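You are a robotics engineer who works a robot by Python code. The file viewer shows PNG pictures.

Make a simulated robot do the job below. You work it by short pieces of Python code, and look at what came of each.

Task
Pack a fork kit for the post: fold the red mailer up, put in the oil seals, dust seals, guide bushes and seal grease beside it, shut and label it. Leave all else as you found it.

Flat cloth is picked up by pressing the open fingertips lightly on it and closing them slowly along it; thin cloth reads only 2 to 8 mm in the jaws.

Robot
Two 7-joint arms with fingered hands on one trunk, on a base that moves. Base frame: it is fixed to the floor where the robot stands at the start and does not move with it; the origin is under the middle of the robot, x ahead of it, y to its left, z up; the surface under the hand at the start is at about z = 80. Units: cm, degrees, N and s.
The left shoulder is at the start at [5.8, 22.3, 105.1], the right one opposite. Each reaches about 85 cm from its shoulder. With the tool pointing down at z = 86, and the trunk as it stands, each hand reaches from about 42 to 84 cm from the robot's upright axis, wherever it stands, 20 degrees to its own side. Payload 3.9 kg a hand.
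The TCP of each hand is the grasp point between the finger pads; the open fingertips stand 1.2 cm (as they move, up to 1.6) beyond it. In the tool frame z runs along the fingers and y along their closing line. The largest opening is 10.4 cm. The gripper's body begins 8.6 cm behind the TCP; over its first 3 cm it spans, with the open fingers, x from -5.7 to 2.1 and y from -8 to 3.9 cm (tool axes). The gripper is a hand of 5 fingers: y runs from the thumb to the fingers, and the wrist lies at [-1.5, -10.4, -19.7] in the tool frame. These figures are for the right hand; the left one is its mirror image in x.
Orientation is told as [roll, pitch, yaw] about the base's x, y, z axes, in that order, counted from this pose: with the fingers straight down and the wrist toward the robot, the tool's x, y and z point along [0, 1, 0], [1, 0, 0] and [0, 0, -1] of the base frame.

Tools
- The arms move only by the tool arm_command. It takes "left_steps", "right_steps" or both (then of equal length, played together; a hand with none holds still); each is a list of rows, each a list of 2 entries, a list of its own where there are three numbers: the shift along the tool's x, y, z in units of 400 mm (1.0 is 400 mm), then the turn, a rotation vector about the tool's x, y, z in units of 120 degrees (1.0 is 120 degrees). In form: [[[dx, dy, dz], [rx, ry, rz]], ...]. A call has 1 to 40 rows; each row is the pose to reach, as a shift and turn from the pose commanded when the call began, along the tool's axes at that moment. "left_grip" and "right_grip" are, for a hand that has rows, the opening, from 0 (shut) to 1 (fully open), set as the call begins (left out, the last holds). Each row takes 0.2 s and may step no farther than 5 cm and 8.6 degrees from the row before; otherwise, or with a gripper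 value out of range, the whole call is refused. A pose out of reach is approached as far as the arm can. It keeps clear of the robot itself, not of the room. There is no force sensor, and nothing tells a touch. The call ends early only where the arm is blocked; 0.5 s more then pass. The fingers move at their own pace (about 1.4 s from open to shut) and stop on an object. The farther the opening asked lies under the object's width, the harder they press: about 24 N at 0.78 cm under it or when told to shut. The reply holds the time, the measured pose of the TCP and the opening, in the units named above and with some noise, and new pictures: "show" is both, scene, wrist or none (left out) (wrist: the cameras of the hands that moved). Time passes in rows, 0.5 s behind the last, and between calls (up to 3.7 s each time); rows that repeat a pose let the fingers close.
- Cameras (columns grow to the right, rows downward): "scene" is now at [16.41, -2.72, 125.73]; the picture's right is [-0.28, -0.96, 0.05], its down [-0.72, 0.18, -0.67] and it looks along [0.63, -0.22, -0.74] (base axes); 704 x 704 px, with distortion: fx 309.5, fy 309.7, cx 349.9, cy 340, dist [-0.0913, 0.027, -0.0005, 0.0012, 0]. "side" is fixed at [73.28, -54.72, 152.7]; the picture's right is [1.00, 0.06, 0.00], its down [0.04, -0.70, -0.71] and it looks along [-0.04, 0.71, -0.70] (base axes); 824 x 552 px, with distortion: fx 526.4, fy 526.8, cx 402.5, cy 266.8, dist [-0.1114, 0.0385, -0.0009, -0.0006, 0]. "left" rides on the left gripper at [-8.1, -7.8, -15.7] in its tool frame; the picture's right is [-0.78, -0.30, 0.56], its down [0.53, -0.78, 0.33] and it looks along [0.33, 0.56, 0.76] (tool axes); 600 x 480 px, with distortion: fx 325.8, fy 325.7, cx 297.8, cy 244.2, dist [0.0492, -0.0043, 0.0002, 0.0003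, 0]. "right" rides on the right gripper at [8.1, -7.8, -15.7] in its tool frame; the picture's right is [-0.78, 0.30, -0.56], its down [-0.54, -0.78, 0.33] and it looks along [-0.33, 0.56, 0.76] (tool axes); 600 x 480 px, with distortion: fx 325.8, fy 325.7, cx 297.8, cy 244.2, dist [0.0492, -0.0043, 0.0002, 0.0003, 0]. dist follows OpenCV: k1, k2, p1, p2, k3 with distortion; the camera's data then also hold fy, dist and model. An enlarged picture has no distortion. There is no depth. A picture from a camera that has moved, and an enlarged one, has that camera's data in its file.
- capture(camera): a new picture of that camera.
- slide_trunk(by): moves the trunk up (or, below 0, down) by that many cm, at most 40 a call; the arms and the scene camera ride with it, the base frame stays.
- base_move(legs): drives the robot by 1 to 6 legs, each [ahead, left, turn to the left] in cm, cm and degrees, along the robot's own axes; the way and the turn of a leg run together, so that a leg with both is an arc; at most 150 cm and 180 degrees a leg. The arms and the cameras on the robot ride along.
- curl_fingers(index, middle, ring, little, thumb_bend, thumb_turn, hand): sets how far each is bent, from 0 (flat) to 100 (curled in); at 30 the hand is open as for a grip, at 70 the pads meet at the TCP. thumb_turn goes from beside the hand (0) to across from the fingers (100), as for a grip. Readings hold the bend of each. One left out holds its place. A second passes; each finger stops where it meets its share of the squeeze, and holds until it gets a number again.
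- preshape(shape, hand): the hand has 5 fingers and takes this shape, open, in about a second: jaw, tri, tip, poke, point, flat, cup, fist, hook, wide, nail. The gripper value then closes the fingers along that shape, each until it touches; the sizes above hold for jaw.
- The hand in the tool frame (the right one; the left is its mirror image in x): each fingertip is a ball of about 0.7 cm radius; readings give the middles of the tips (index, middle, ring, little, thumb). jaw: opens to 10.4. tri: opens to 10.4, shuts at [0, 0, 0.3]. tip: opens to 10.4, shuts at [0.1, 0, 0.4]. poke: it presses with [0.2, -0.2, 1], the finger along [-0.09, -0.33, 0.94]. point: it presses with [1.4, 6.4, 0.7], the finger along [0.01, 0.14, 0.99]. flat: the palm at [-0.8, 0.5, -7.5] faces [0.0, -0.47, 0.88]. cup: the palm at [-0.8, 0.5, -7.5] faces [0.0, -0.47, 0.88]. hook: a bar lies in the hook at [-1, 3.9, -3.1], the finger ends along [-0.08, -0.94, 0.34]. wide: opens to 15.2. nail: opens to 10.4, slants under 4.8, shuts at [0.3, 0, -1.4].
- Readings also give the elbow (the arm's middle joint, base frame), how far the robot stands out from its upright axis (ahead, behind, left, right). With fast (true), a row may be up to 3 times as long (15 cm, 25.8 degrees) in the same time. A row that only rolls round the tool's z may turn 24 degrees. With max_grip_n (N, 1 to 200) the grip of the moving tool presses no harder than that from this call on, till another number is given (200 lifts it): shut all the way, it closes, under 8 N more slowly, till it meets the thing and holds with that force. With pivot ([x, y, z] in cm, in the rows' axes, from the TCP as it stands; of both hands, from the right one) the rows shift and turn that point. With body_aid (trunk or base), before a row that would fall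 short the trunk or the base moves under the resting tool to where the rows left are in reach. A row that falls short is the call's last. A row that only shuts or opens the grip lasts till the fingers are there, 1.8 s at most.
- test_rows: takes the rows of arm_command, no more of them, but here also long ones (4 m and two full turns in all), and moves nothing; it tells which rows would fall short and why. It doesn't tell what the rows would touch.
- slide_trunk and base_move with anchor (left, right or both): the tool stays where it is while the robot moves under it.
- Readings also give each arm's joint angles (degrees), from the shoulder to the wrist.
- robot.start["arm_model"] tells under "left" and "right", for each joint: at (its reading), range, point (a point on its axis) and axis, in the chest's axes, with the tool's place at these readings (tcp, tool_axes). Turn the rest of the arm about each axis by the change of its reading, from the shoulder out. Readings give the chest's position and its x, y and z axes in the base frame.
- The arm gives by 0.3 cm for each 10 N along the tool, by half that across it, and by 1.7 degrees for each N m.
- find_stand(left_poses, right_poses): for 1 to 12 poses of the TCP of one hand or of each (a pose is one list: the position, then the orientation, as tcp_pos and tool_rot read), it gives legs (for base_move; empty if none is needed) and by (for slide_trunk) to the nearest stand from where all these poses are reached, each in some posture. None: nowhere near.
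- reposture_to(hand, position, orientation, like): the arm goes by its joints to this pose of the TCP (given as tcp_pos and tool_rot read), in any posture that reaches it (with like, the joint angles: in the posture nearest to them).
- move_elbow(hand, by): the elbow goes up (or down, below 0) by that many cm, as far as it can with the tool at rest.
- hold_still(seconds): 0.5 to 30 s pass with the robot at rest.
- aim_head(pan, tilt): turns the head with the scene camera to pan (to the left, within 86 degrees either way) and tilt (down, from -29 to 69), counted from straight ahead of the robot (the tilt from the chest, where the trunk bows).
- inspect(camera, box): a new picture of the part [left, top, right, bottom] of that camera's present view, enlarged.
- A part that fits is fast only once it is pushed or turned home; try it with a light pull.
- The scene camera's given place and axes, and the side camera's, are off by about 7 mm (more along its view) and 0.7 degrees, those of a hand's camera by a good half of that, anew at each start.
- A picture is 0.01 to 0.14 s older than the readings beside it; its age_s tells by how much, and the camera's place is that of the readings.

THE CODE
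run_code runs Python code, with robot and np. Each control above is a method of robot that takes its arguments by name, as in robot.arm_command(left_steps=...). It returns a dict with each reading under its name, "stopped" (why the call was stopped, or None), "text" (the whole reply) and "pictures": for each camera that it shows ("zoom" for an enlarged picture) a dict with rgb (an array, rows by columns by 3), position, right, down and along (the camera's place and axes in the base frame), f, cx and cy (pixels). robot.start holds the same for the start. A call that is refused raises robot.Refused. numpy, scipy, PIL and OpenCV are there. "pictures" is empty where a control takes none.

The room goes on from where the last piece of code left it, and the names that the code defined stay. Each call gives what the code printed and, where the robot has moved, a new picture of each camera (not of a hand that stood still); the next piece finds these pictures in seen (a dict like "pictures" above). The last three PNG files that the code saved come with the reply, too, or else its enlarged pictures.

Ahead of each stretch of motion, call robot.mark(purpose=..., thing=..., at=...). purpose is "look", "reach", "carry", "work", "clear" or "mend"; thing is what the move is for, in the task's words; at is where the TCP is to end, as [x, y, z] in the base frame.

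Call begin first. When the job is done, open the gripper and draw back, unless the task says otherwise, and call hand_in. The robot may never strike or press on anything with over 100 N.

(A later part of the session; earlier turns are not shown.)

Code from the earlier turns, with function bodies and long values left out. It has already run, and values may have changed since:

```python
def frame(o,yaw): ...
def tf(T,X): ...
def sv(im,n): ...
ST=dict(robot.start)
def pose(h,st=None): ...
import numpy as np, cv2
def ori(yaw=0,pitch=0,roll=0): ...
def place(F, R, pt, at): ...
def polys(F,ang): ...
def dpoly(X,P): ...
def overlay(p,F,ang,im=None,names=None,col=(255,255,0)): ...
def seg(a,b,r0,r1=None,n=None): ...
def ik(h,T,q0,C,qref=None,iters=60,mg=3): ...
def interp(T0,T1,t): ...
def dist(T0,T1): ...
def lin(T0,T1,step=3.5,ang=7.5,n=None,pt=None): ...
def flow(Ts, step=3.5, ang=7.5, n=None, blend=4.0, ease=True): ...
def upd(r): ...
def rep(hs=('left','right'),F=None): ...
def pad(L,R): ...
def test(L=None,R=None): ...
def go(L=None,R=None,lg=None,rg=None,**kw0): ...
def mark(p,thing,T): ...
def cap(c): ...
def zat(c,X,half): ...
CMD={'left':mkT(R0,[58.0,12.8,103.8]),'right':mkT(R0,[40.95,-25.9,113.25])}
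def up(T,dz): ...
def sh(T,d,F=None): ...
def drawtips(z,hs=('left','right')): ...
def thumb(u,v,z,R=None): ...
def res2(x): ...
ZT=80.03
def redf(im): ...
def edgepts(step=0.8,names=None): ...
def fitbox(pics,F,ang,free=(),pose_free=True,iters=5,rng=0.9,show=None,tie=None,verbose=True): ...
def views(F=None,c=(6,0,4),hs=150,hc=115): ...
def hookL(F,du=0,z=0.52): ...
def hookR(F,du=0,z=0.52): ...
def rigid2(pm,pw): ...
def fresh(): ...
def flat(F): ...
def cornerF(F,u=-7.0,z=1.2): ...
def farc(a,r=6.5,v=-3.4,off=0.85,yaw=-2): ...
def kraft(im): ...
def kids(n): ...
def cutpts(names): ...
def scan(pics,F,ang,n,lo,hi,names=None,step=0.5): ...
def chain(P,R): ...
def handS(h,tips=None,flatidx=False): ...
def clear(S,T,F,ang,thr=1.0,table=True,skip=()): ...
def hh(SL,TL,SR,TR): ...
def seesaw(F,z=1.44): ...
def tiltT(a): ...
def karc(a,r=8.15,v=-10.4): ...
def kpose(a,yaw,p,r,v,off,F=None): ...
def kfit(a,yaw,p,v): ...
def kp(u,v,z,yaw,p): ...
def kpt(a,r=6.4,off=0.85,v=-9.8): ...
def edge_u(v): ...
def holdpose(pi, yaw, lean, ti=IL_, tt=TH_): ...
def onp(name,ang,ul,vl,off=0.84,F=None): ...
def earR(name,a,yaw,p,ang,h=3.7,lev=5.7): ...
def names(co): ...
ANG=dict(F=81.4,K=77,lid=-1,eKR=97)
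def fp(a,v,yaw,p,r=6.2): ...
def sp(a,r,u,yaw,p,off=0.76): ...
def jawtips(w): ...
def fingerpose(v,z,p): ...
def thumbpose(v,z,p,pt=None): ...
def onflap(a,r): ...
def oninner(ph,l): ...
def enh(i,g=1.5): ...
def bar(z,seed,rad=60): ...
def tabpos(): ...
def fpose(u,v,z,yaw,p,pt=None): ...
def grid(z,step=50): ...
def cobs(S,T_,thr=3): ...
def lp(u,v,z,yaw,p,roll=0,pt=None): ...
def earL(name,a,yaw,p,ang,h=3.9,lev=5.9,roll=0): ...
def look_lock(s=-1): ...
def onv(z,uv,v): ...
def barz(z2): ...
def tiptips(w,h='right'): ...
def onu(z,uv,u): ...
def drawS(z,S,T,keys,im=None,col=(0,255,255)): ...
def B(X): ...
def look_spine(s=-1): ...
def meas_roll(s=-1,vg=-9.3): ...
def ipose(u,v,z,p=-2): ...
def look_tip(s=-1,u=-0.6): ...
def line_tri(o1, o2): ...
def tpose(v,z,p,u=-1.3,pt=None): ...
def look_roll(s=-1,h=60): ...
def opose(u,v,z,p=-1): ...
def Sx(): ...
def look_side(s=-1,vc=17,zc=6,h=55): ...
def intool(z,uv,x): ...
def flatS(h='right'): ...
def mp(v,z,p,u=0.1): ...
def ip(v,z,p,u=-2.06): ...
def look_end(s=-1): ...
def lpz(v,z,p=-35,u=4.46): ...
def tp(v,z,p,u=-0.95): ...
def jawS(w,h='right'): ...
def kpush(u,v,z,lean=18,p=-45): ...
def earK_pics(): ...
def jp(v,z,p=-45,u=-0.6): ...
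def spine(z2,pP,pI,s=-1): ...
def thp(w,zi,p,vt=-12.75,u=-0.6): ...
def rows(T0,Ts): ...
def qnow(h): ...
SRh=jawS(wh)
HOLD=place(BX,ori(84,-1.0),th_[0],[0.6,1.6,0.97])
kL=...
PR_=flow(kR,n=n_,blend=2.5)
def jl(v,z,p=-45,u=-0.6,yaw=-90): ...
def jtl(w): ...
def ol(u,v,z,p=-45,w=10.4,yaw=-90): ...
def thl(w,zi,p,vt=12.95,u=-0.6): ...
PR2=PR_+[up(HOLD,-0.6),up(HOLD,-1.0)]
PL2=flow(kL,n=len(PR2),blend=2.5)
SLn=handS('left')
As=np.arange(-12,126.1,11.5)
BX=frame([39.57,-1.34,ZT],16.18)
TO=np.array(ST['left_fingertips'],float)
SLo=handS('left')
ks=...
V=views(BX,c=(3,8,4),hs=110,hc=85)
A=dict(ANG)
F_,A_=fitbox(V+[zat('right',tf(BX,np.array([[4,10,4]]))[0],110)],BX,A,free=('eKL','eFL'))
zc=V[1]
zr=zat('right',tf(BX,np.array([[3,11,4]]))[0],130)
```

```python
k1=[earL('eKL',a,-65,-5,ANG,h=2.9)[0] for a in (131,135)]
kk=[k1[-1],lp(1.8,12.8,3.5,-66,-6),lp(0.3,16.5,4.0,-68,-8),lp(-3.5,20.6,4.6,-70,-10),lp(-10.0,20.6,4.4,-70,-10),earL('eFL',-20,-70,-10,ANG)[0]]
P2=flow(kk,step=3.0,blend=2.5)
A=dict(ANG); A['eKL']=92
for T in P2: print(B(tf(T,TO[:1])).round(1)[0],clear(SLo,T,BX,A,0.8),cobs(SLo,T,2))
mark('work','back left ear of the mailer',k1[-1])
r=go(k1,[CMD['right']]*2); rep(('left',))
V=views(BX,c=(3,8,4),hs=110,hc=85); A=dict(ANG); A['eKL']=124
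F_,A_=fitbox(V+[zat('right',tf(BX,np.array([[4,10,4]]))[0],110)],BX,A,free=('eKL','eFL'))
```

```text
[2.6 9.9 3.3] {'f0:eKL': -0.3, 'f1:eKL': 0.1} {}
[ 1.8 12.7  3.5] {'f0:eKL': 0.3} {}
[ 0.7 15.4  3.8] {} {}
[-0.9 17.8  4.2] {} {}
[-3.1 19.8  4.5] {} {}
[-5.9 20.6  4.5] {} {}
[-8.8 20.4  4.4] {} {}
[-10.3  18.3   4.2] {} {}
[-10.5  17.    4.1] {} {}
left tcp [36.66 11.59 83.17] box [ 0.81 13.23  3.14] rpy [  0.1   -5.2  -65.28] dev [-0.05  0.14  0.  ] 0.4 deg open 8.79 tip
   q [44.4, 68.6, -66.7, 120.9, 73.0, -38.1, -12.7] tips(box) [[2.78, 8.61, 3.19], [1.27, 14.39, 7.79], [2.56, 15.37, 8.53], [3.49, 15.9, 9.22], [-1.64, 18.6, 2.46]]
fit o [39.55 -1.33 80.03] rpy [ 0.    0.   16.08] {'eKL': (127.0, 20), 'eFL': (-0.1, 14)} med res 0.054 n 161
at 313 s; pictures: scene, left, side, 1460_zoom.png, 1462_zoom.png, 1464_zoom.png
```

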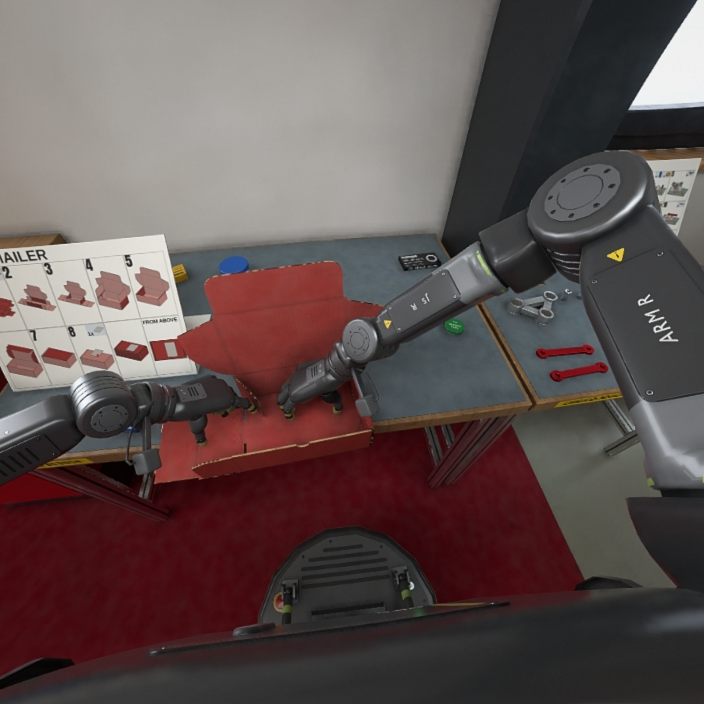

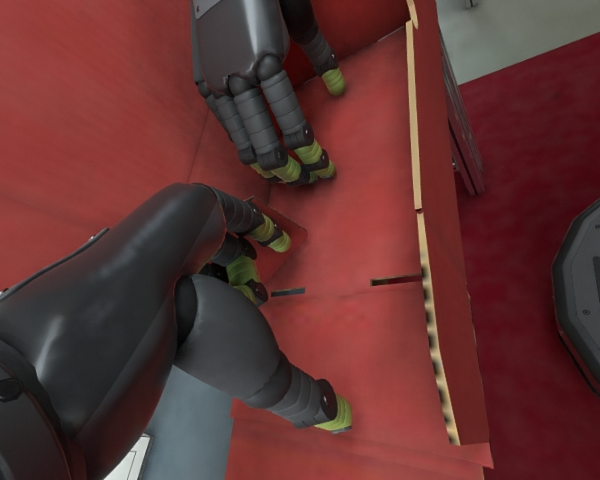

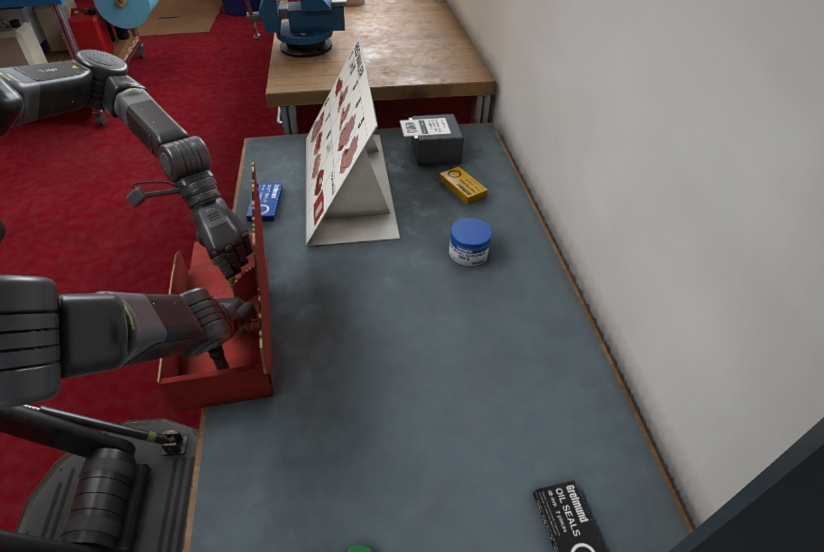

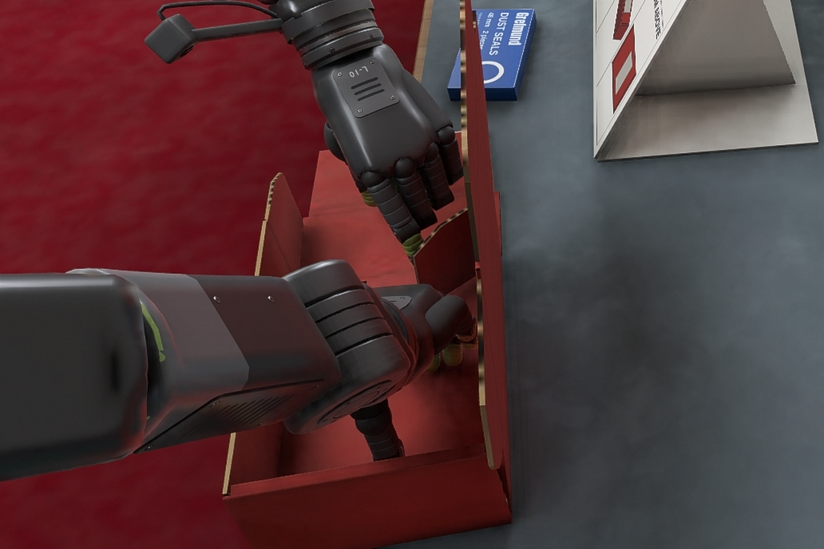

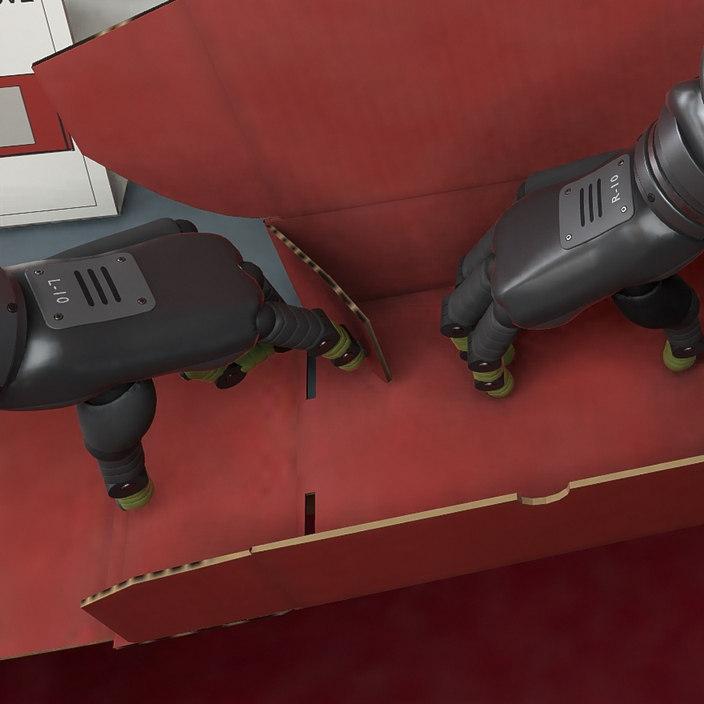

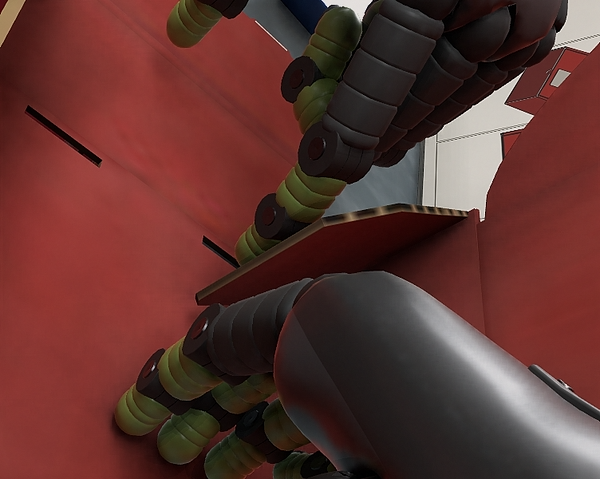

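```python
mark('reach','front left ear of the mailer',P2[-1])
r=go(P2,[CMD['right']]*len(P2)); rep()
V=views(BX,c=(0,8,4),hs=110,hc=85); A=dict(ANG); A['eKL']=93
zr=zat('right',tf(BX,np.array([[2,11,4]]))[0],150)
F_,A_=fitbox(V+[zr],BX,A,free=('eKL','eFL','K','lid'))
sv(overlay(V[1],F_,A_,im=enh(V[1]['rgb'],1.4)),'a'); sv(overlay(V[0],F_,A_,im=enh(V[0]['rgb'],1.4)),'b')
```

```text
left tcp [21.47 16.54 83.47] box [-12.4   22.22   3.44] rpy [  0.1  -10.2  -70.08] dev [-0.17  0.19 -0.03] 0.2 deg open 9.79 tip
   q [26.8, 98.8, -72.3, 133.1, 126.2, -13.4, -78.0] tips(box) [[-10.47, 16.78, 4.31], [-11.98, 23.71, 8.0], [-10.63, 24.64, 8.7], [-9.69, 25.15, 9.39], [-14.29, 27.72, 2.21]]
right tcp [41.33 -3.5  81.45] box [ 1.09 -2.56  1.42] rpy [-0.6  -0.7  83.92] dev [0.35 0.35 0.99] 0.7 deg open 7.47 jaw
   q [104.4, 10.9, -139.4, 98.6, -28.9, 8.3, 118.1] tips(box) [[0.94, 1.98, 1.08], [2.61, 1.7, 1.1], [4.31, 1.56, 1.47], [5.88, 1.51, 2.92], [0.61, -7.06, 1.07]]
fit o [39.49 -1.1  80.03] rpy [ 0.   -0.   15.98] {'eKL': (95.0, 24), 'eFL': (-0.7, 13), 'K': (82.6, 33), 'lid': (2.3, 41)} med res 0.066 n 327
at 316 s; pictures: scene, right, left, side, a.png, b.png
```

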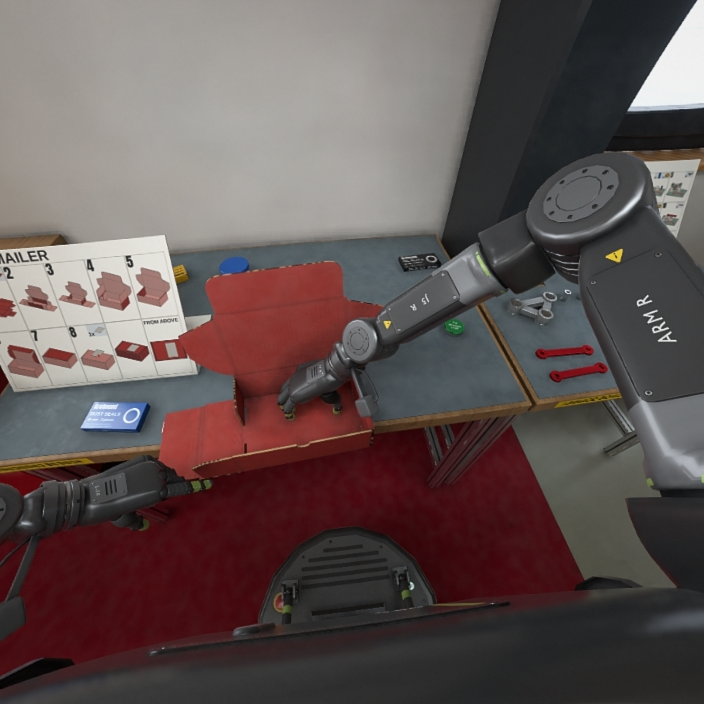

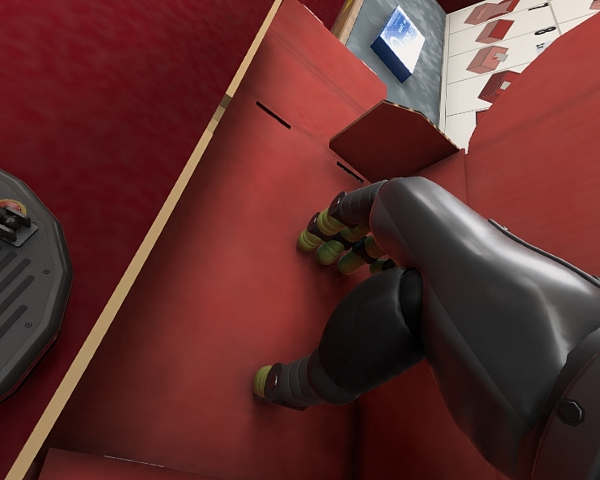

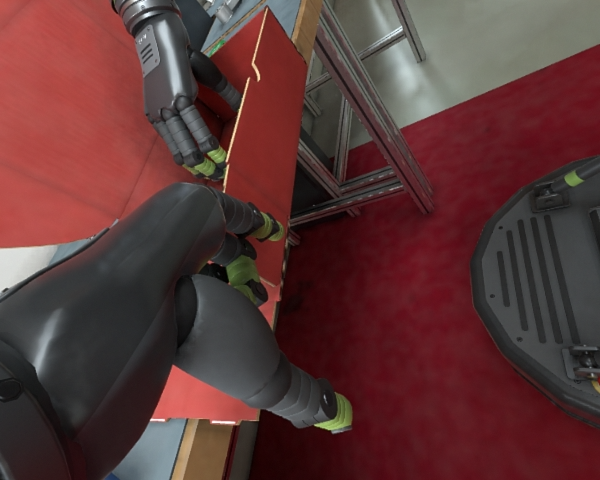

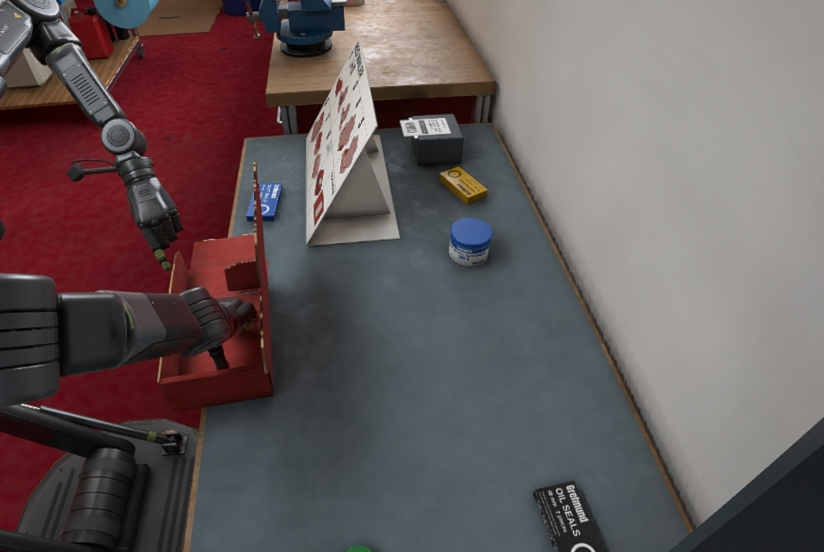

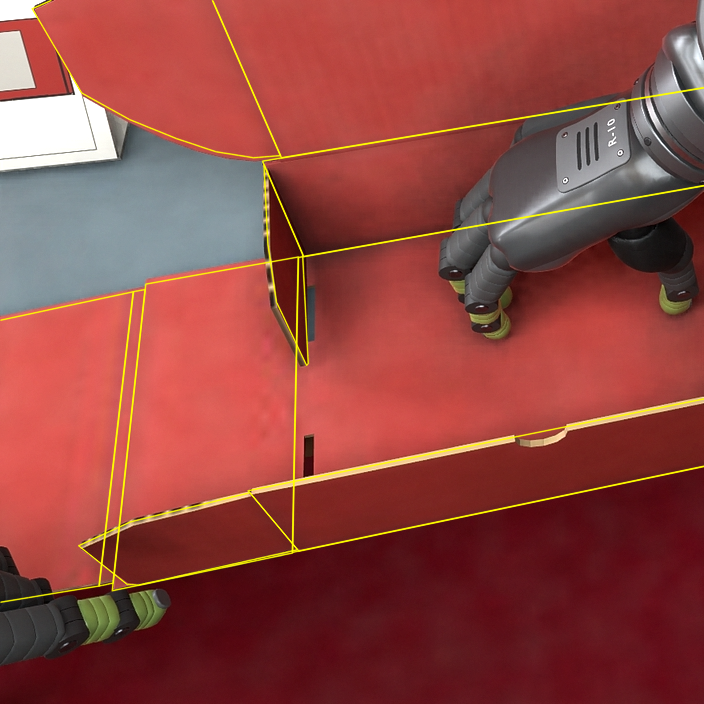

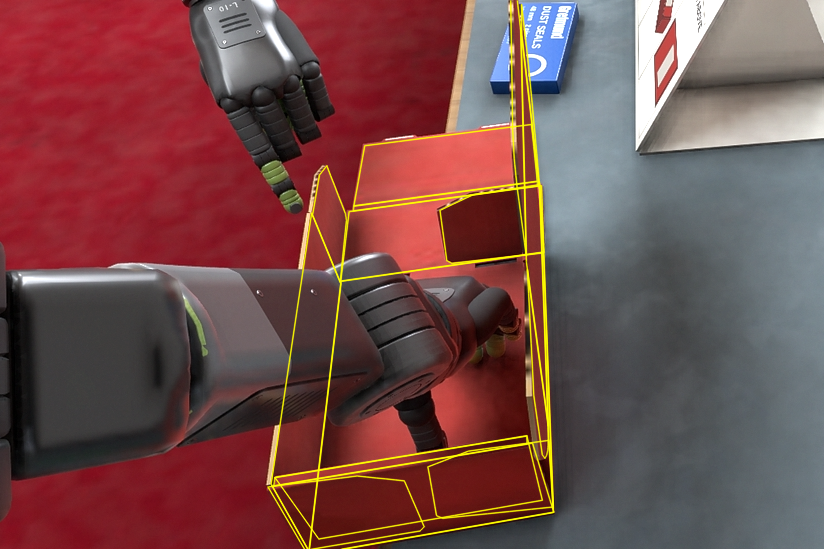

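```python
ANG.update(K=83,lid=2,eKL=94,eFL=-0.5)
SLo=handS('left'); TO=np.array(ST['left_fingertips'],float); print(TO[0])
for ye in (-88,-75,-65):
  print(ye)
  for a in (0,45,90,110,125,133):
    T,A=earL('eFL',a,np.interp(a,[-20,125],[-70,ye]),np.interp(a,[60,125],[-10,-5]),ANG,h=np.interp(a,[60,110],[3.9,2.8]),lev=np.interp(a,[60,130],[5.5,6.0]))
    A['eFL']=min(a,125)
    print(a,B(tf(T,TO[:1])).round(1)[0],clear(SLo,T,BX,A,0.8),hh(SLo,T,SRh,pose('right')))
```

```text
[-0.04  5.83  0.17]
-88
0 [-8.5 17.2  4. ] {'f0:eFL': 0.0} 16.2
45 [-4.4 16.2  4. ] {'f0:eFL': 0.0} 13.2
90 [-2.  12.6  3.3] {'f0:eFL': 0.0, 'thumb:IL': 0.6} 8.9
110 [-1.9 10.6  2.9] {'f0:eFL': 0.0, 'thumb:IL': 0.5} 7.2
125 [-2.3  9.   2.9] {'f0:eFL': 0.0, 'thumb:PL': 0.8, 'thumb:IL': 0.7} 6.0
133 [-2.7  8.3  2.9] {'f0:eFL': -0.8, 'f2:eKL': 0.5, 'f3:eKL': 0.5, 'thumb:SL': 0.8, 'thumb:PL': 0.7, 'thumb:IL': 0.8} 5.5
-75
0 [-8.5 17.2  4. ] {'f0:eFL': 0.0} 16.2
45 [-4.4 16.2  4. ] {'f0:eFL': 0.0} 13.2
90 [-2.  12.6  3.3] {'f0:eFL': 0.0, 'thumb:IL': 0.6} 8.9
110 [-1.9 10.6  2.9] {'f0:eFL': 0.0, 'thumb:IL': 0.5} 7.2
125 [-2.3  9.   2.9] {'f0:eFL': 0.0, 'thumb:PL': 0.7, 'thumb:IL': 0.7} 6.0
133 [-2.7  8.3  2.9] {'f0:eFL': -0.8, 'thumb:SL': 0.7, 'thumb:PL': 0.8} 5.5
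-65
0 [-8.5 17.2  4. ] {'f0:eFL': 0.0} 16.2
45 [-4.4 16.2  4. ] {'f0:eFL': 0.0} 13.2
90 [-2.  12.6  3.3] {'f0:eFL': 0.0, 'thumb:IL': 0.6} 8.9
110 [-1.9 10.6  2.9] {'f0:eFL': 0.0, 'thumb:PL': 0.7, 'thumb:IL': 0.5} 7.2
125 [-2.3  9.   2.9] {'f0:eFL': -0.0, 'thumb:SL': 0.7, 'thumb:PL': 0.7} 6.0
133 [-2.7  8.3  2.9] {'f0:eFL': -0.8, 'thumb:SL': 0.7} 5.5
at 316 s; pictures: none, as the robot has not moved
```

```python
ks=[earL('eFL',a,np.interp(a,[-20,125],[-70,-78]),np.interp(a,[50,110],[-10,-4]),ANG,h=np.interp(a,[60,110],[3.9,2.7]),lev=np.interp(a,[60,130],[5.5,6.0]))[0] for a in (-8,4,17,30,43,56,69,82,95,107,118,127,132)]
mark('work','front left ear of the mailer',ks[-1])
r=go(ks,[CMD['right']]*len(ks))
rep()
V=views(BX,c=(0,8,4),hs=110,hc=85)
A=dict(ANG); A['eFL']=124
zr=zat('right',tf(BX,np.array([[-2,11,4]]))[0],130)
F_,A_=fitbox(V+[zr],BX,A,free=('eKL','eFL','F'))
zc=V[1]; sv(overlay(zc,F_,A_,im=enh(zc['rgb'],1.4)),'a'); sv(overlay(zr,F_,A_,im=enh(zr['rgb'],1.4)),'b')
```

```text
left tcp [32.   11.19 82.58] box [-3.78 14.14  2.55] rpy [ -0.    -4.2  -77.78] dev [ 0.02  0.06 -0.  ] 0.3 deg open 9.08 tip
   q [39.1, 71.6, -63.9, 123.5, 84.1, -40.6, -32.0] tips(box) [[-2.58, 8.44, 2.81], [-3.06, 15.1, 7.22], [-1.57, 15.77, 7.95], [-0.55, 16.07, 8.65], [-4.93, 19.94, 1.94]]
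right tcp [41.33 -3.51 81.43] box [ 1.09 -2.57  1.4 ] rpy [-0.4  -0.5  83.92] dev [0.35 0.34 0.97] 0.7 deg open 7.5 jaw
   q [104.5, 10.7, -139.6, 98.6, -28.9, 8.3, 118.3] tips(box) [[0.94, 1.97, 1.04], [2.73, 1.76, 1.07], [4.31, 1.55, 1.43], [5.89, 1.51, 2.87], [0.61, -7.07, 1.07]]
fit o [39.6  -1.14 80.03] rpy [-0.    0.   16.32] {'eKL': (94.0, 24), 'eFL': (74.4, 3), 'F': (90.8, 31)} med res 0.068 n 305
at 319 s; pictures: scene, left, side, a.png, b.png
```

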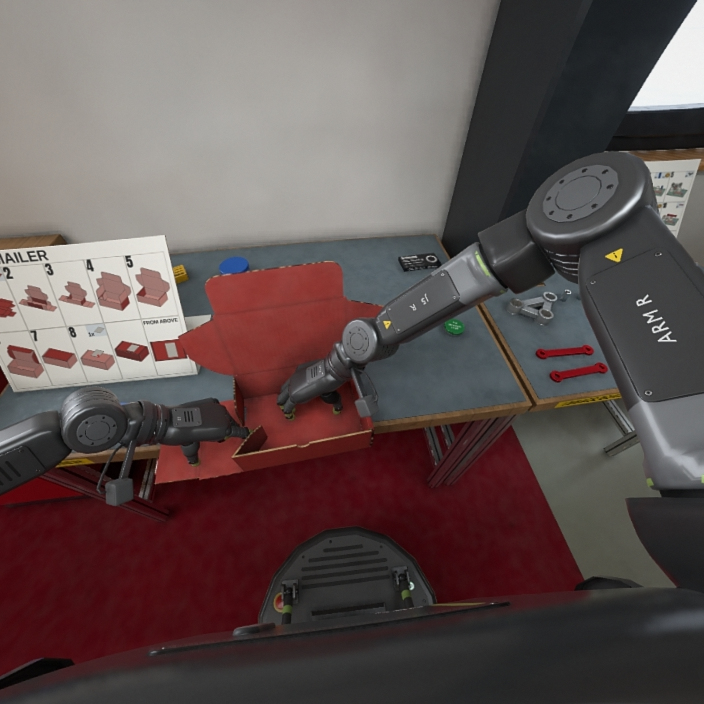

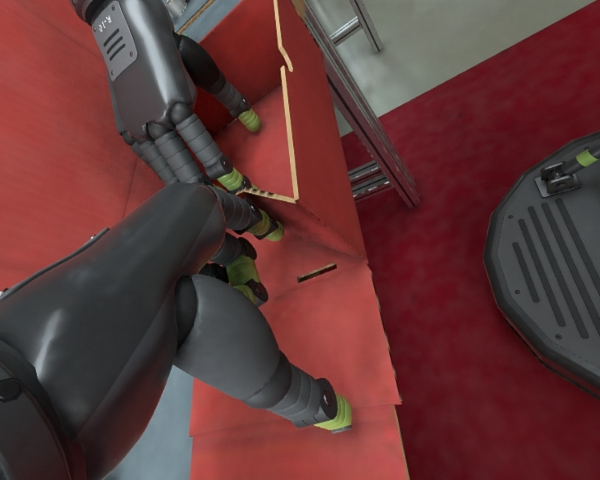

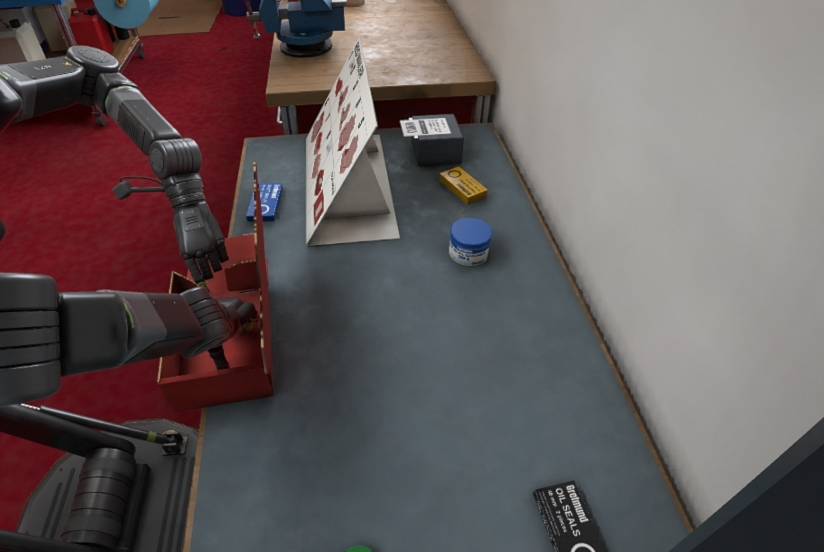

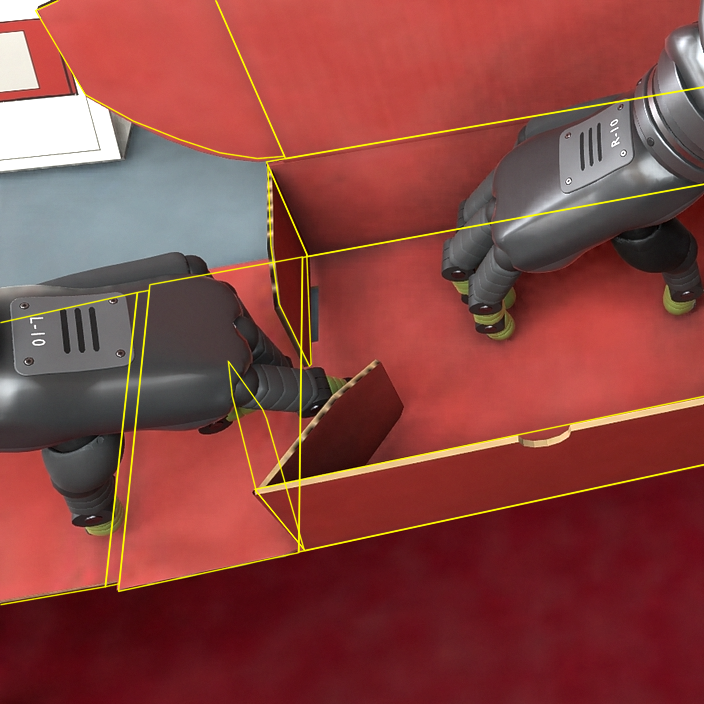

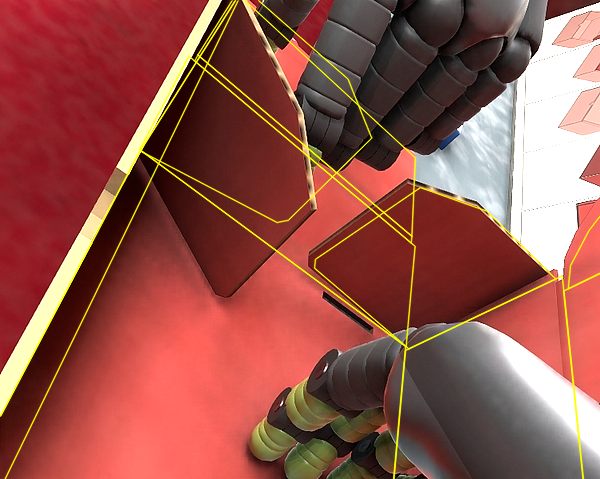

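```python
ANG.update(eFL=96)
SLj=jawS(10.4,'left')
PRE=ol(-6.6,31.5,1.8,-42,yaw=-83)
kk=[CMD['left'],lp(-2.0,12.8,3.6,-78,-6),lp(-3.0,19,5.2,-80,-15),lp(-5.5,27,5.5,-82,-28),PRE]
P2=flow(kk,step=3.3,blend=3)
for T in P2: print(B(tf(T,TO[:1])).round(1)[0],clear(SLo,T,BX,ANG,1.2),cobs(SLo,T,3))
print('jaw at PRE',clear(SLj,PRE,BX,ANG,2.5),cobs(SLj,PRE,3))
for p in [(-6.6,30.3,-1.2),(-6.6,28.5,-2.0),(-6.6,26.9,-1.9),(-6.6,26.6,0)]:
    T=ol(*p,-45,yaw=-83); print(p,B(tf(T,jtl(10.4))).round(1).tolist(),clear(SLj,T,BX,ANG,1.5),cobs(SLj,T,3))
_=test(P2,[CMD['right']]*len(P2))
```

```text
[-2.4 10.2  3.1] {'f0:eFL': -1.0, 'f1:eFL': 1.2, 'thumb:IL': 1.0} {}
[-2.2 13.2  3.7] {'f0:eFL': 1.2, 'thumb:IL': 1.2} {}
[-2.6 16.2  4.5] {'thumb:IL': 1.1} {}
[-3.2 19.3  5.1] {} {}
[-4.1 22.4  5.3] {} {}
[-5.  25.4  5.3] {} {}
[-5.6 28.3  4.4] {} {}
[-5.9 30.7  2.7] {} {}
[-6.1 31.7  1.9] {} {}
jaw at PRE {} {}
(-6.6, 30.3, -1.2) [[-6.6, 30.3, -1.2], [-4.9, 30.5, -1.2], [-3.2, 30.9, -0.9], [-1.9, 32.2, 0.1], [-7.0, 38.8, -9.5]] {} {}
(-6.6, 28.5, -2.0) [[-6.6, 28.5, -2.0], [-4.9, 28.7, -2.0], [-3.2, 29.1, -1.7], [-1.9, 30.4, -0.7], [-7.0, 37.0, -10.3]] {'f0:IL': 1.3, 'f1:IL': 0.4, 'f2:IL': 1.1, 'kn:IL': 1.3} {}
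(-6.6, 26.9, -1.9) [[-6.6, 26.9, -1.9], [-4.9, 27.1, -1.9], [-3.2, 27.5, -1.6], [-1.9, 28.8, -0.6], [-7.0, 35.4, -10.2]] {'f0:IL': 0.3, 'f1:IL': -0.9, 'f2:IL': -0.4, 'f3:IL': 0.2, 'kn:IL': 0.3} {}
(-6.6, 26.6, 0) [[-6.6, 26.6, 0.0], [-4.9, 26.8, -0.0], [-3.2, 27.2, 0.3], [-1.9, 28.5, 1.3], [-7.0, 35.1, -8.3]] {'f0:IL': -0.8, 'f1:IL': -0.7, 'f2:IL': -0.6, 'f3:IL': 0.5, 'kn:IL': -0.4} {}
every row is in reach
left fingertips at the last pose, as now bent (base frame): [[24.7, 28.0, 81.2], [22.6, 35.2, 81.4], [23.8, 36.5, 81.8], [24.6, 37.4, 82.2], [21.5, 35.6, 74.1]]
right fingertips at the last pose, as now bent (base frame): [[39.7, 0.5, 80.1], [41.4, 0.7, 80.1], [43.0, 1.1, 80.5], [44.5, 1.4, 81.9], [41.9, -8.3, 80.1]]
at 321 s; pictures: scene, side
```

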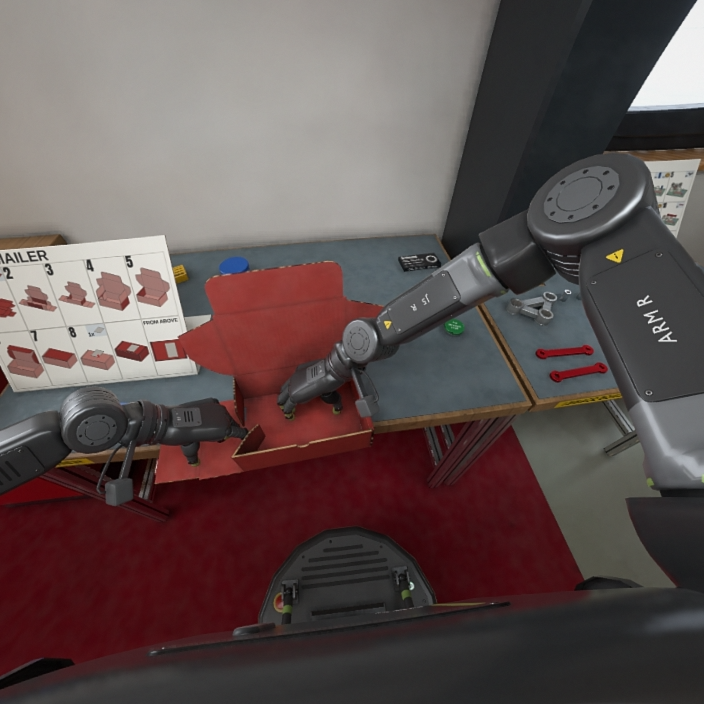

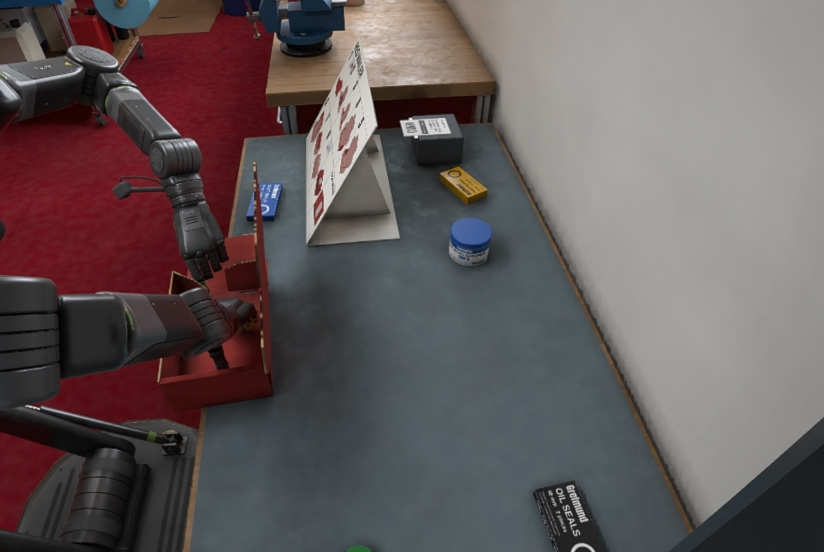

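```python
mark('reach','left side flap of the mailer',P2[-1])
r=go(P2,[CMD['right']]*len(P2))
r=upd(robot.preshape(shape='jaw',hand='left'))
rep()
V=views(BX,c=(0,12,3),hs=130,hc=100); A=dict(ANG)
zr=zat('right',tf(BX,np.array([[0,13,3]]))[0],150)
F_,A_=fitbox(V+[zr],BX,A,free=('eKL','eFL','F','K','SL'))
zc=V[1]; sv(overlay(zc,F_,A_,im=enh(zc['rgb'],1.4)),'a'); sv(overlay(zr,F_,A_,im=enh(zr['rgb'],1.4)),'b')
```

```text
left tcp [23.2  31.64 78.17] box [-6.53 36.24 -1.86] rpy [  0.1  -42.   -83.28] dev [0.04 0.08 0.03] 0.2 deg open 9.52 jaw
   q [-10.7, 52.0, 7.2, 65.1, 132.9, -97.5, -113.7] tips(box) [[-6.71, 31.93, 1.47], [-4.95, 32.12, 1.49], [-3.37, 32.59, 1.73], [-1.9, 34.23, 2.5], [-7.04, 40.51, -5.87]]
right tcp [41.32 -3.53 81.41] box [ 1.07 -2.59  1.38] rpy [-0.6  -0.5  84.02] dev [0.33 0.33 0.95] 0.8 deg open 7.34 jaw
   q [104.5, 10.8, -139.5, 98.6, -28.9, 8.4, 118.1] tips(box) [[0.92, 1.95, 1.02], [2.71, 1.75, 1.05], [4.29, 1.54, 1.42], [5.86, 1.5, 2.87], [0.6, -7.08, 1.05]]
fit o [39.56 -1.2  80.03] rpy [-0.   -0.   16.15] {'eKL': (88.5, 21), 'eFL': (93.2, 5), 'F': (85.9, 40), 'K': (82.9, 30), 'SL': (0.8, 25)} med res 0.065 n 350
at 326 s; pictures: scene, left, side, a.png, b.png
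```

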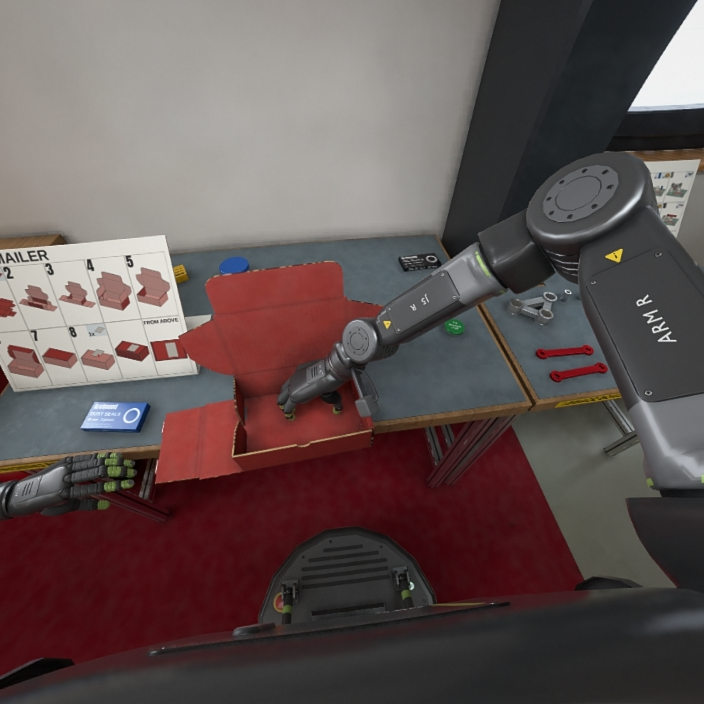

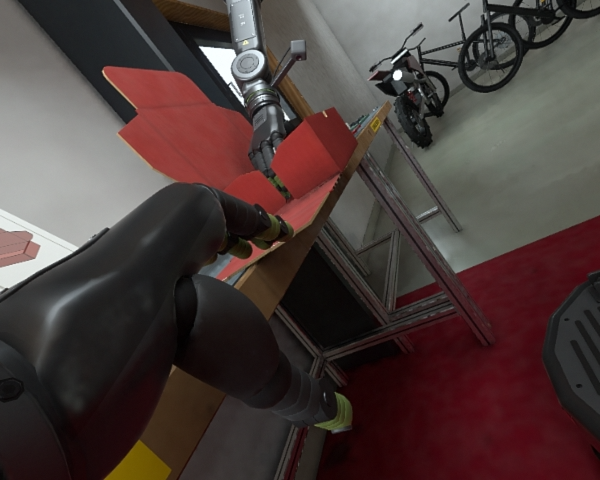

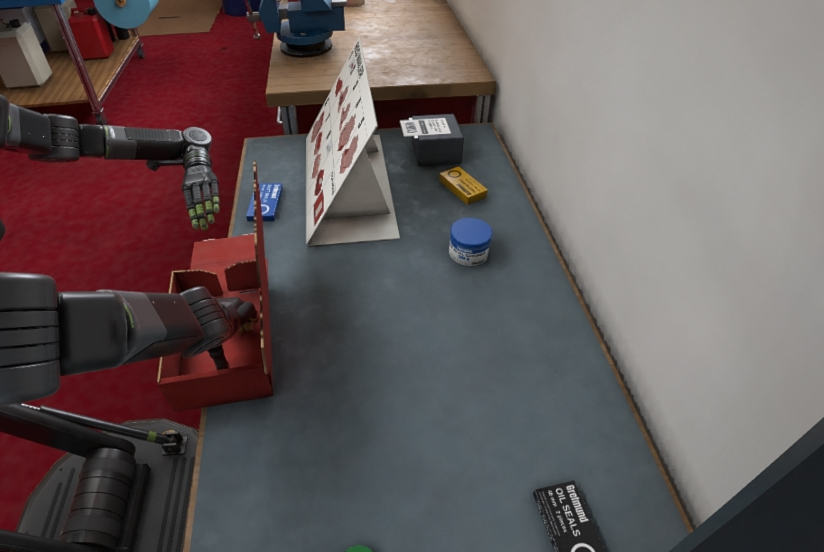

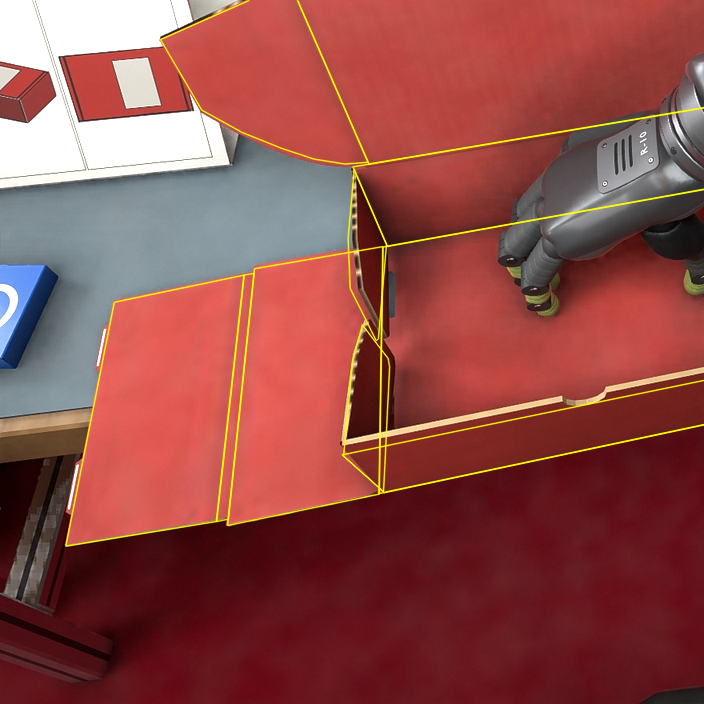

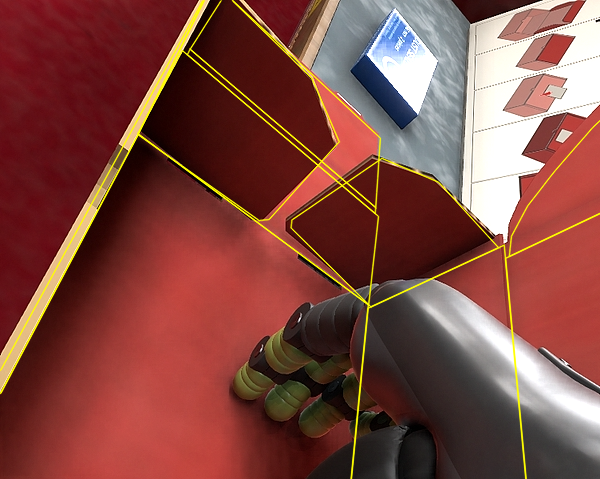

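```python
BX=frame([39.57,-1.27,ZT],16.18)
ANG.update(F=90.5,K=83,eKL=93,eFL=96,SL=0.5)
print('ear top z',B(polys(BX,ANG)['eKL']).round(2).tolist())
TJ=np.array(ST['left_fingertips'],float); SLj=handS('left'); print(TJ.round(2))
def olp(u,v,z,p,yaw=-83): return place(BX,ori(yaw,p),TJ[0],[u,v,z])
kk=[CMD['left'],olp(-6.6,30.4,-1.6,-46),olp(-6.6,28.6,-2.8,-50),olp(-6.6,26.8,-2.6,-50),olp(-6.6,26.4,0,-48),olp(-6.3,25.7,2.1,-46,-85),olp(-5.8,24.6,3.7,-45,-87)]
P2=flow(kk,step=1.9,blend=1.2)
for T in P2: print(B(tf(T,TJ[:1])).round(1)[0],clear(SLj,T,BX,ANG,1.2),cobs(SLj,T,3))
_=test(P2,[CMD['right']]*len(P2))
```

```text
ear top z [[7.71, 11.74, 0.34], [0.87, 11.38, 1.18], [0.57, 11.36, 1.58], [1.22, 11.36, 6.89], [3.82, 11.49, 7.81], [8.6, 11.74, 7.57]]
[[-0.68  5.39  0.37]
 [ 1.09  5.42  0.37]
 [ 2.71  5.37  0.01]
 [ 4.37  4.8  -1.54]
 [-0.01 -5.88  0.1 ]]
[-6.7 31.4  0.5] {} {}
[-6.6 30.7 -1. ] {} {}
[-6.6 29.6 -2.1] {} {}
[-6.6 28.1 -2.7] {'f1:IL': 0.6, 'f2:IL': 1.2} {}
[-6.6 26.7 -1.8] {'f0:IL': 0.3, 'f1:IL': -1.0, 'f2:IL': -0.5, 'f3:IL': 0.9} {}
[-6.6 26.4 -0.1] {'f0:IL': -0.8, 'f1:IL': -0.8, 'f2:IL': -0.7, 'f3:IL': 0.1} {}
[-6.4 25.9  1.6] {'f0:IL': 0.5, 'f1:IL': 0.5, 'f2:IL': 0.7} {}
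[-6.  25.   3.1] {} {}
[-5.8 24.6  3.7] {} {}
every row is in reach
left fingertips at the last pose, as now bent (base frame): [[27.2, 20.8, 83.7], [28.9, 21.1, 84.1], [30.4, 21.9, 84.4], [31.3, 23.8, 85.6], [25.1, 28.7, 75.9]]
right fingertips at the last pose, as now bent (base frame): [[39.7, 0.5, 80.1], [41.4, 0.8, 80.1], [43.0, 1.1, 80.5], [44.5, 1.4, 81.9], [41.9, -8.3, 80.1]]
at 329 s; pictures: scene, side
```

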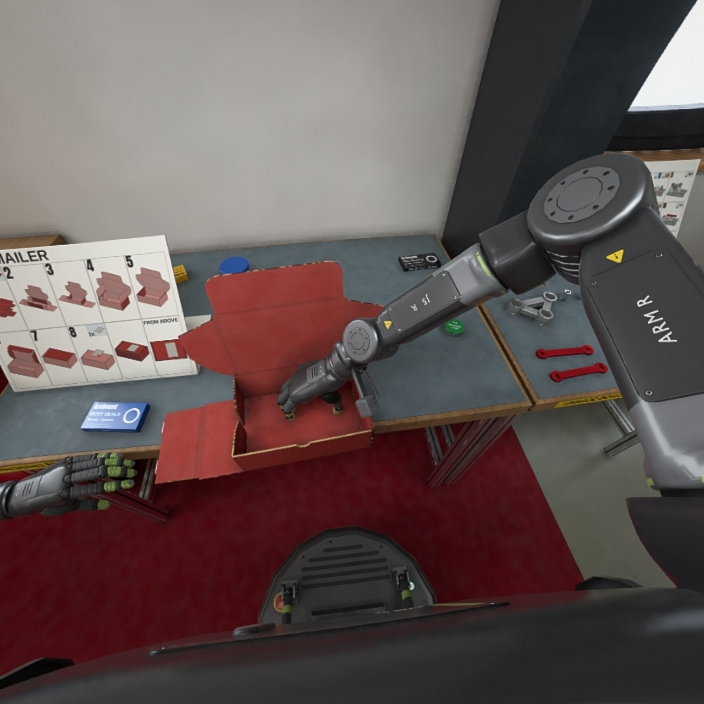

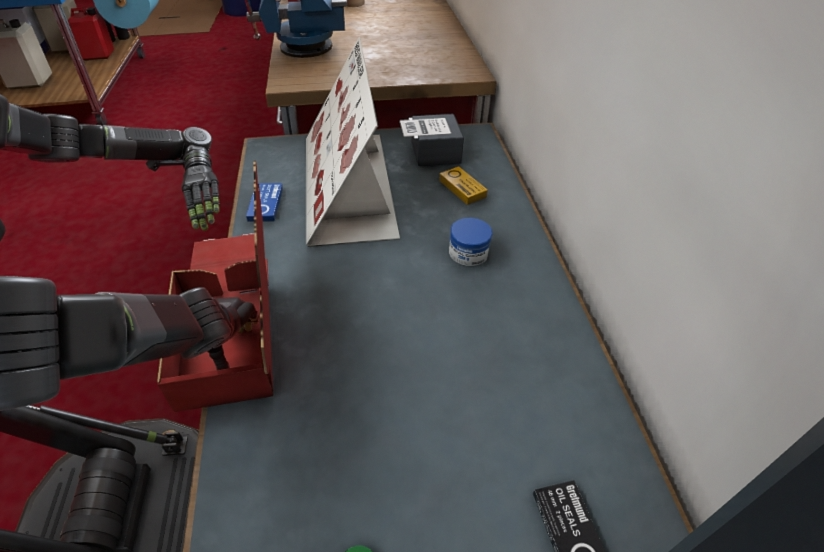

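```python
kk=[CMD['left'],olp(-6.6,30.4,-1.7,-46),olp(-6.6,28.6,-3.1,-50),olp(-6.6,26.7,-3.2,-51),olp(-6.6,26.4,0,-49),olp(-6.3,25.7,2.1,-46,-85),olp(-5.8,24.6,3.7,-45,-87)]
P2=flow(kk,step=1.7,blend=0.8)
for T in P2: print(B(tf(T,TJ[:1])).round(1)[0],clear(SLj,T,BX,ANG,1.2),cobs(SLj,T,3))
mark('work','left side flap of the mailer',P2[-1])
r=go(P2,[CMD['right']]*len(P2)); rep()
zs=look_side(1,19,3,60)
zr=zat('right',tf(BX,np.array([[-2,20,3]]))[0],110); sv(grid(dict(rgb=enh(zr['rgb'],1.5))),'b')
```

```text
[-6.7 31.4  0.7] {} {}
[-6.6 30.9 -0.6] {} {}
[-6.6 30.2 -1.8] {} {}
[-6.6 29.1 -2.7] {} {}
[-6.6 27.8 -3.1] {'f1:IL': 0.7} {}
[-6.6 26.6 -2.5] {'f0:IL': 0.9, 'f1:IL': -0.6, 'f2:IL': 0.0} {}
[-6.6 26.5 -0.9] {'f0:IL': -0.6, 'f1:IL': -0.9, 'f2:IL': -0.8, 'f3:IL': 0.2} {}
[-6.5 26.2  0.5] {'f0:IL': -0.6, 'f1:IL': -0.5, 'f2:IL': -0.3, 'f3:IL': 0.4} {}
[-6.3 25.7  1.9] {'f0:IL': 0.8, 'f1:IL': 0.8, 'f2:IL': 1.0} {}
[-6.  25.   3.2] {} {}
[-5.8 24.6  3.7] {} {}
left tcp [26.24 24.83 80.13] box [-5.53 28.78  0.1 ] rpy [  0.1  -45.2  -86.98] dev [-0.2   0.08 -0.05] 0.2 deg open 9.63 jaw
   q [-10.1, 49.3, 4.4, 77.5, 133.5, -91.1, -107.2] tips(box) [[-5.86, 24.59, 3.61], [-4.2, 24.47, 3.97], [-2.44, 24.77, 4.32], [-1.07, 26.29, 5.5], [-5.68, 32.79, -4.21]]
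right tcp [41.32 -3.51 81.44] box [ 1.06 -2.64  1.41] rpy [-0.6  -0.5  84.02] dev [0.34 0.35 0.98] 0.8 deg open 7.5 jaw
   q [104.4, 10.8, -139.5, 98.6, -28.9, 8.4, 118.1] tips(box) [[0.9, 1.91, 1.05], [2.69, 1.7, 1.08], [4.27, 1.49, 1.45], [5.84, 1.45, 2.9], [0.59, -7.13, 1.08]]
at 332 s; pictures: scene, left, side, a.png, b.png
```

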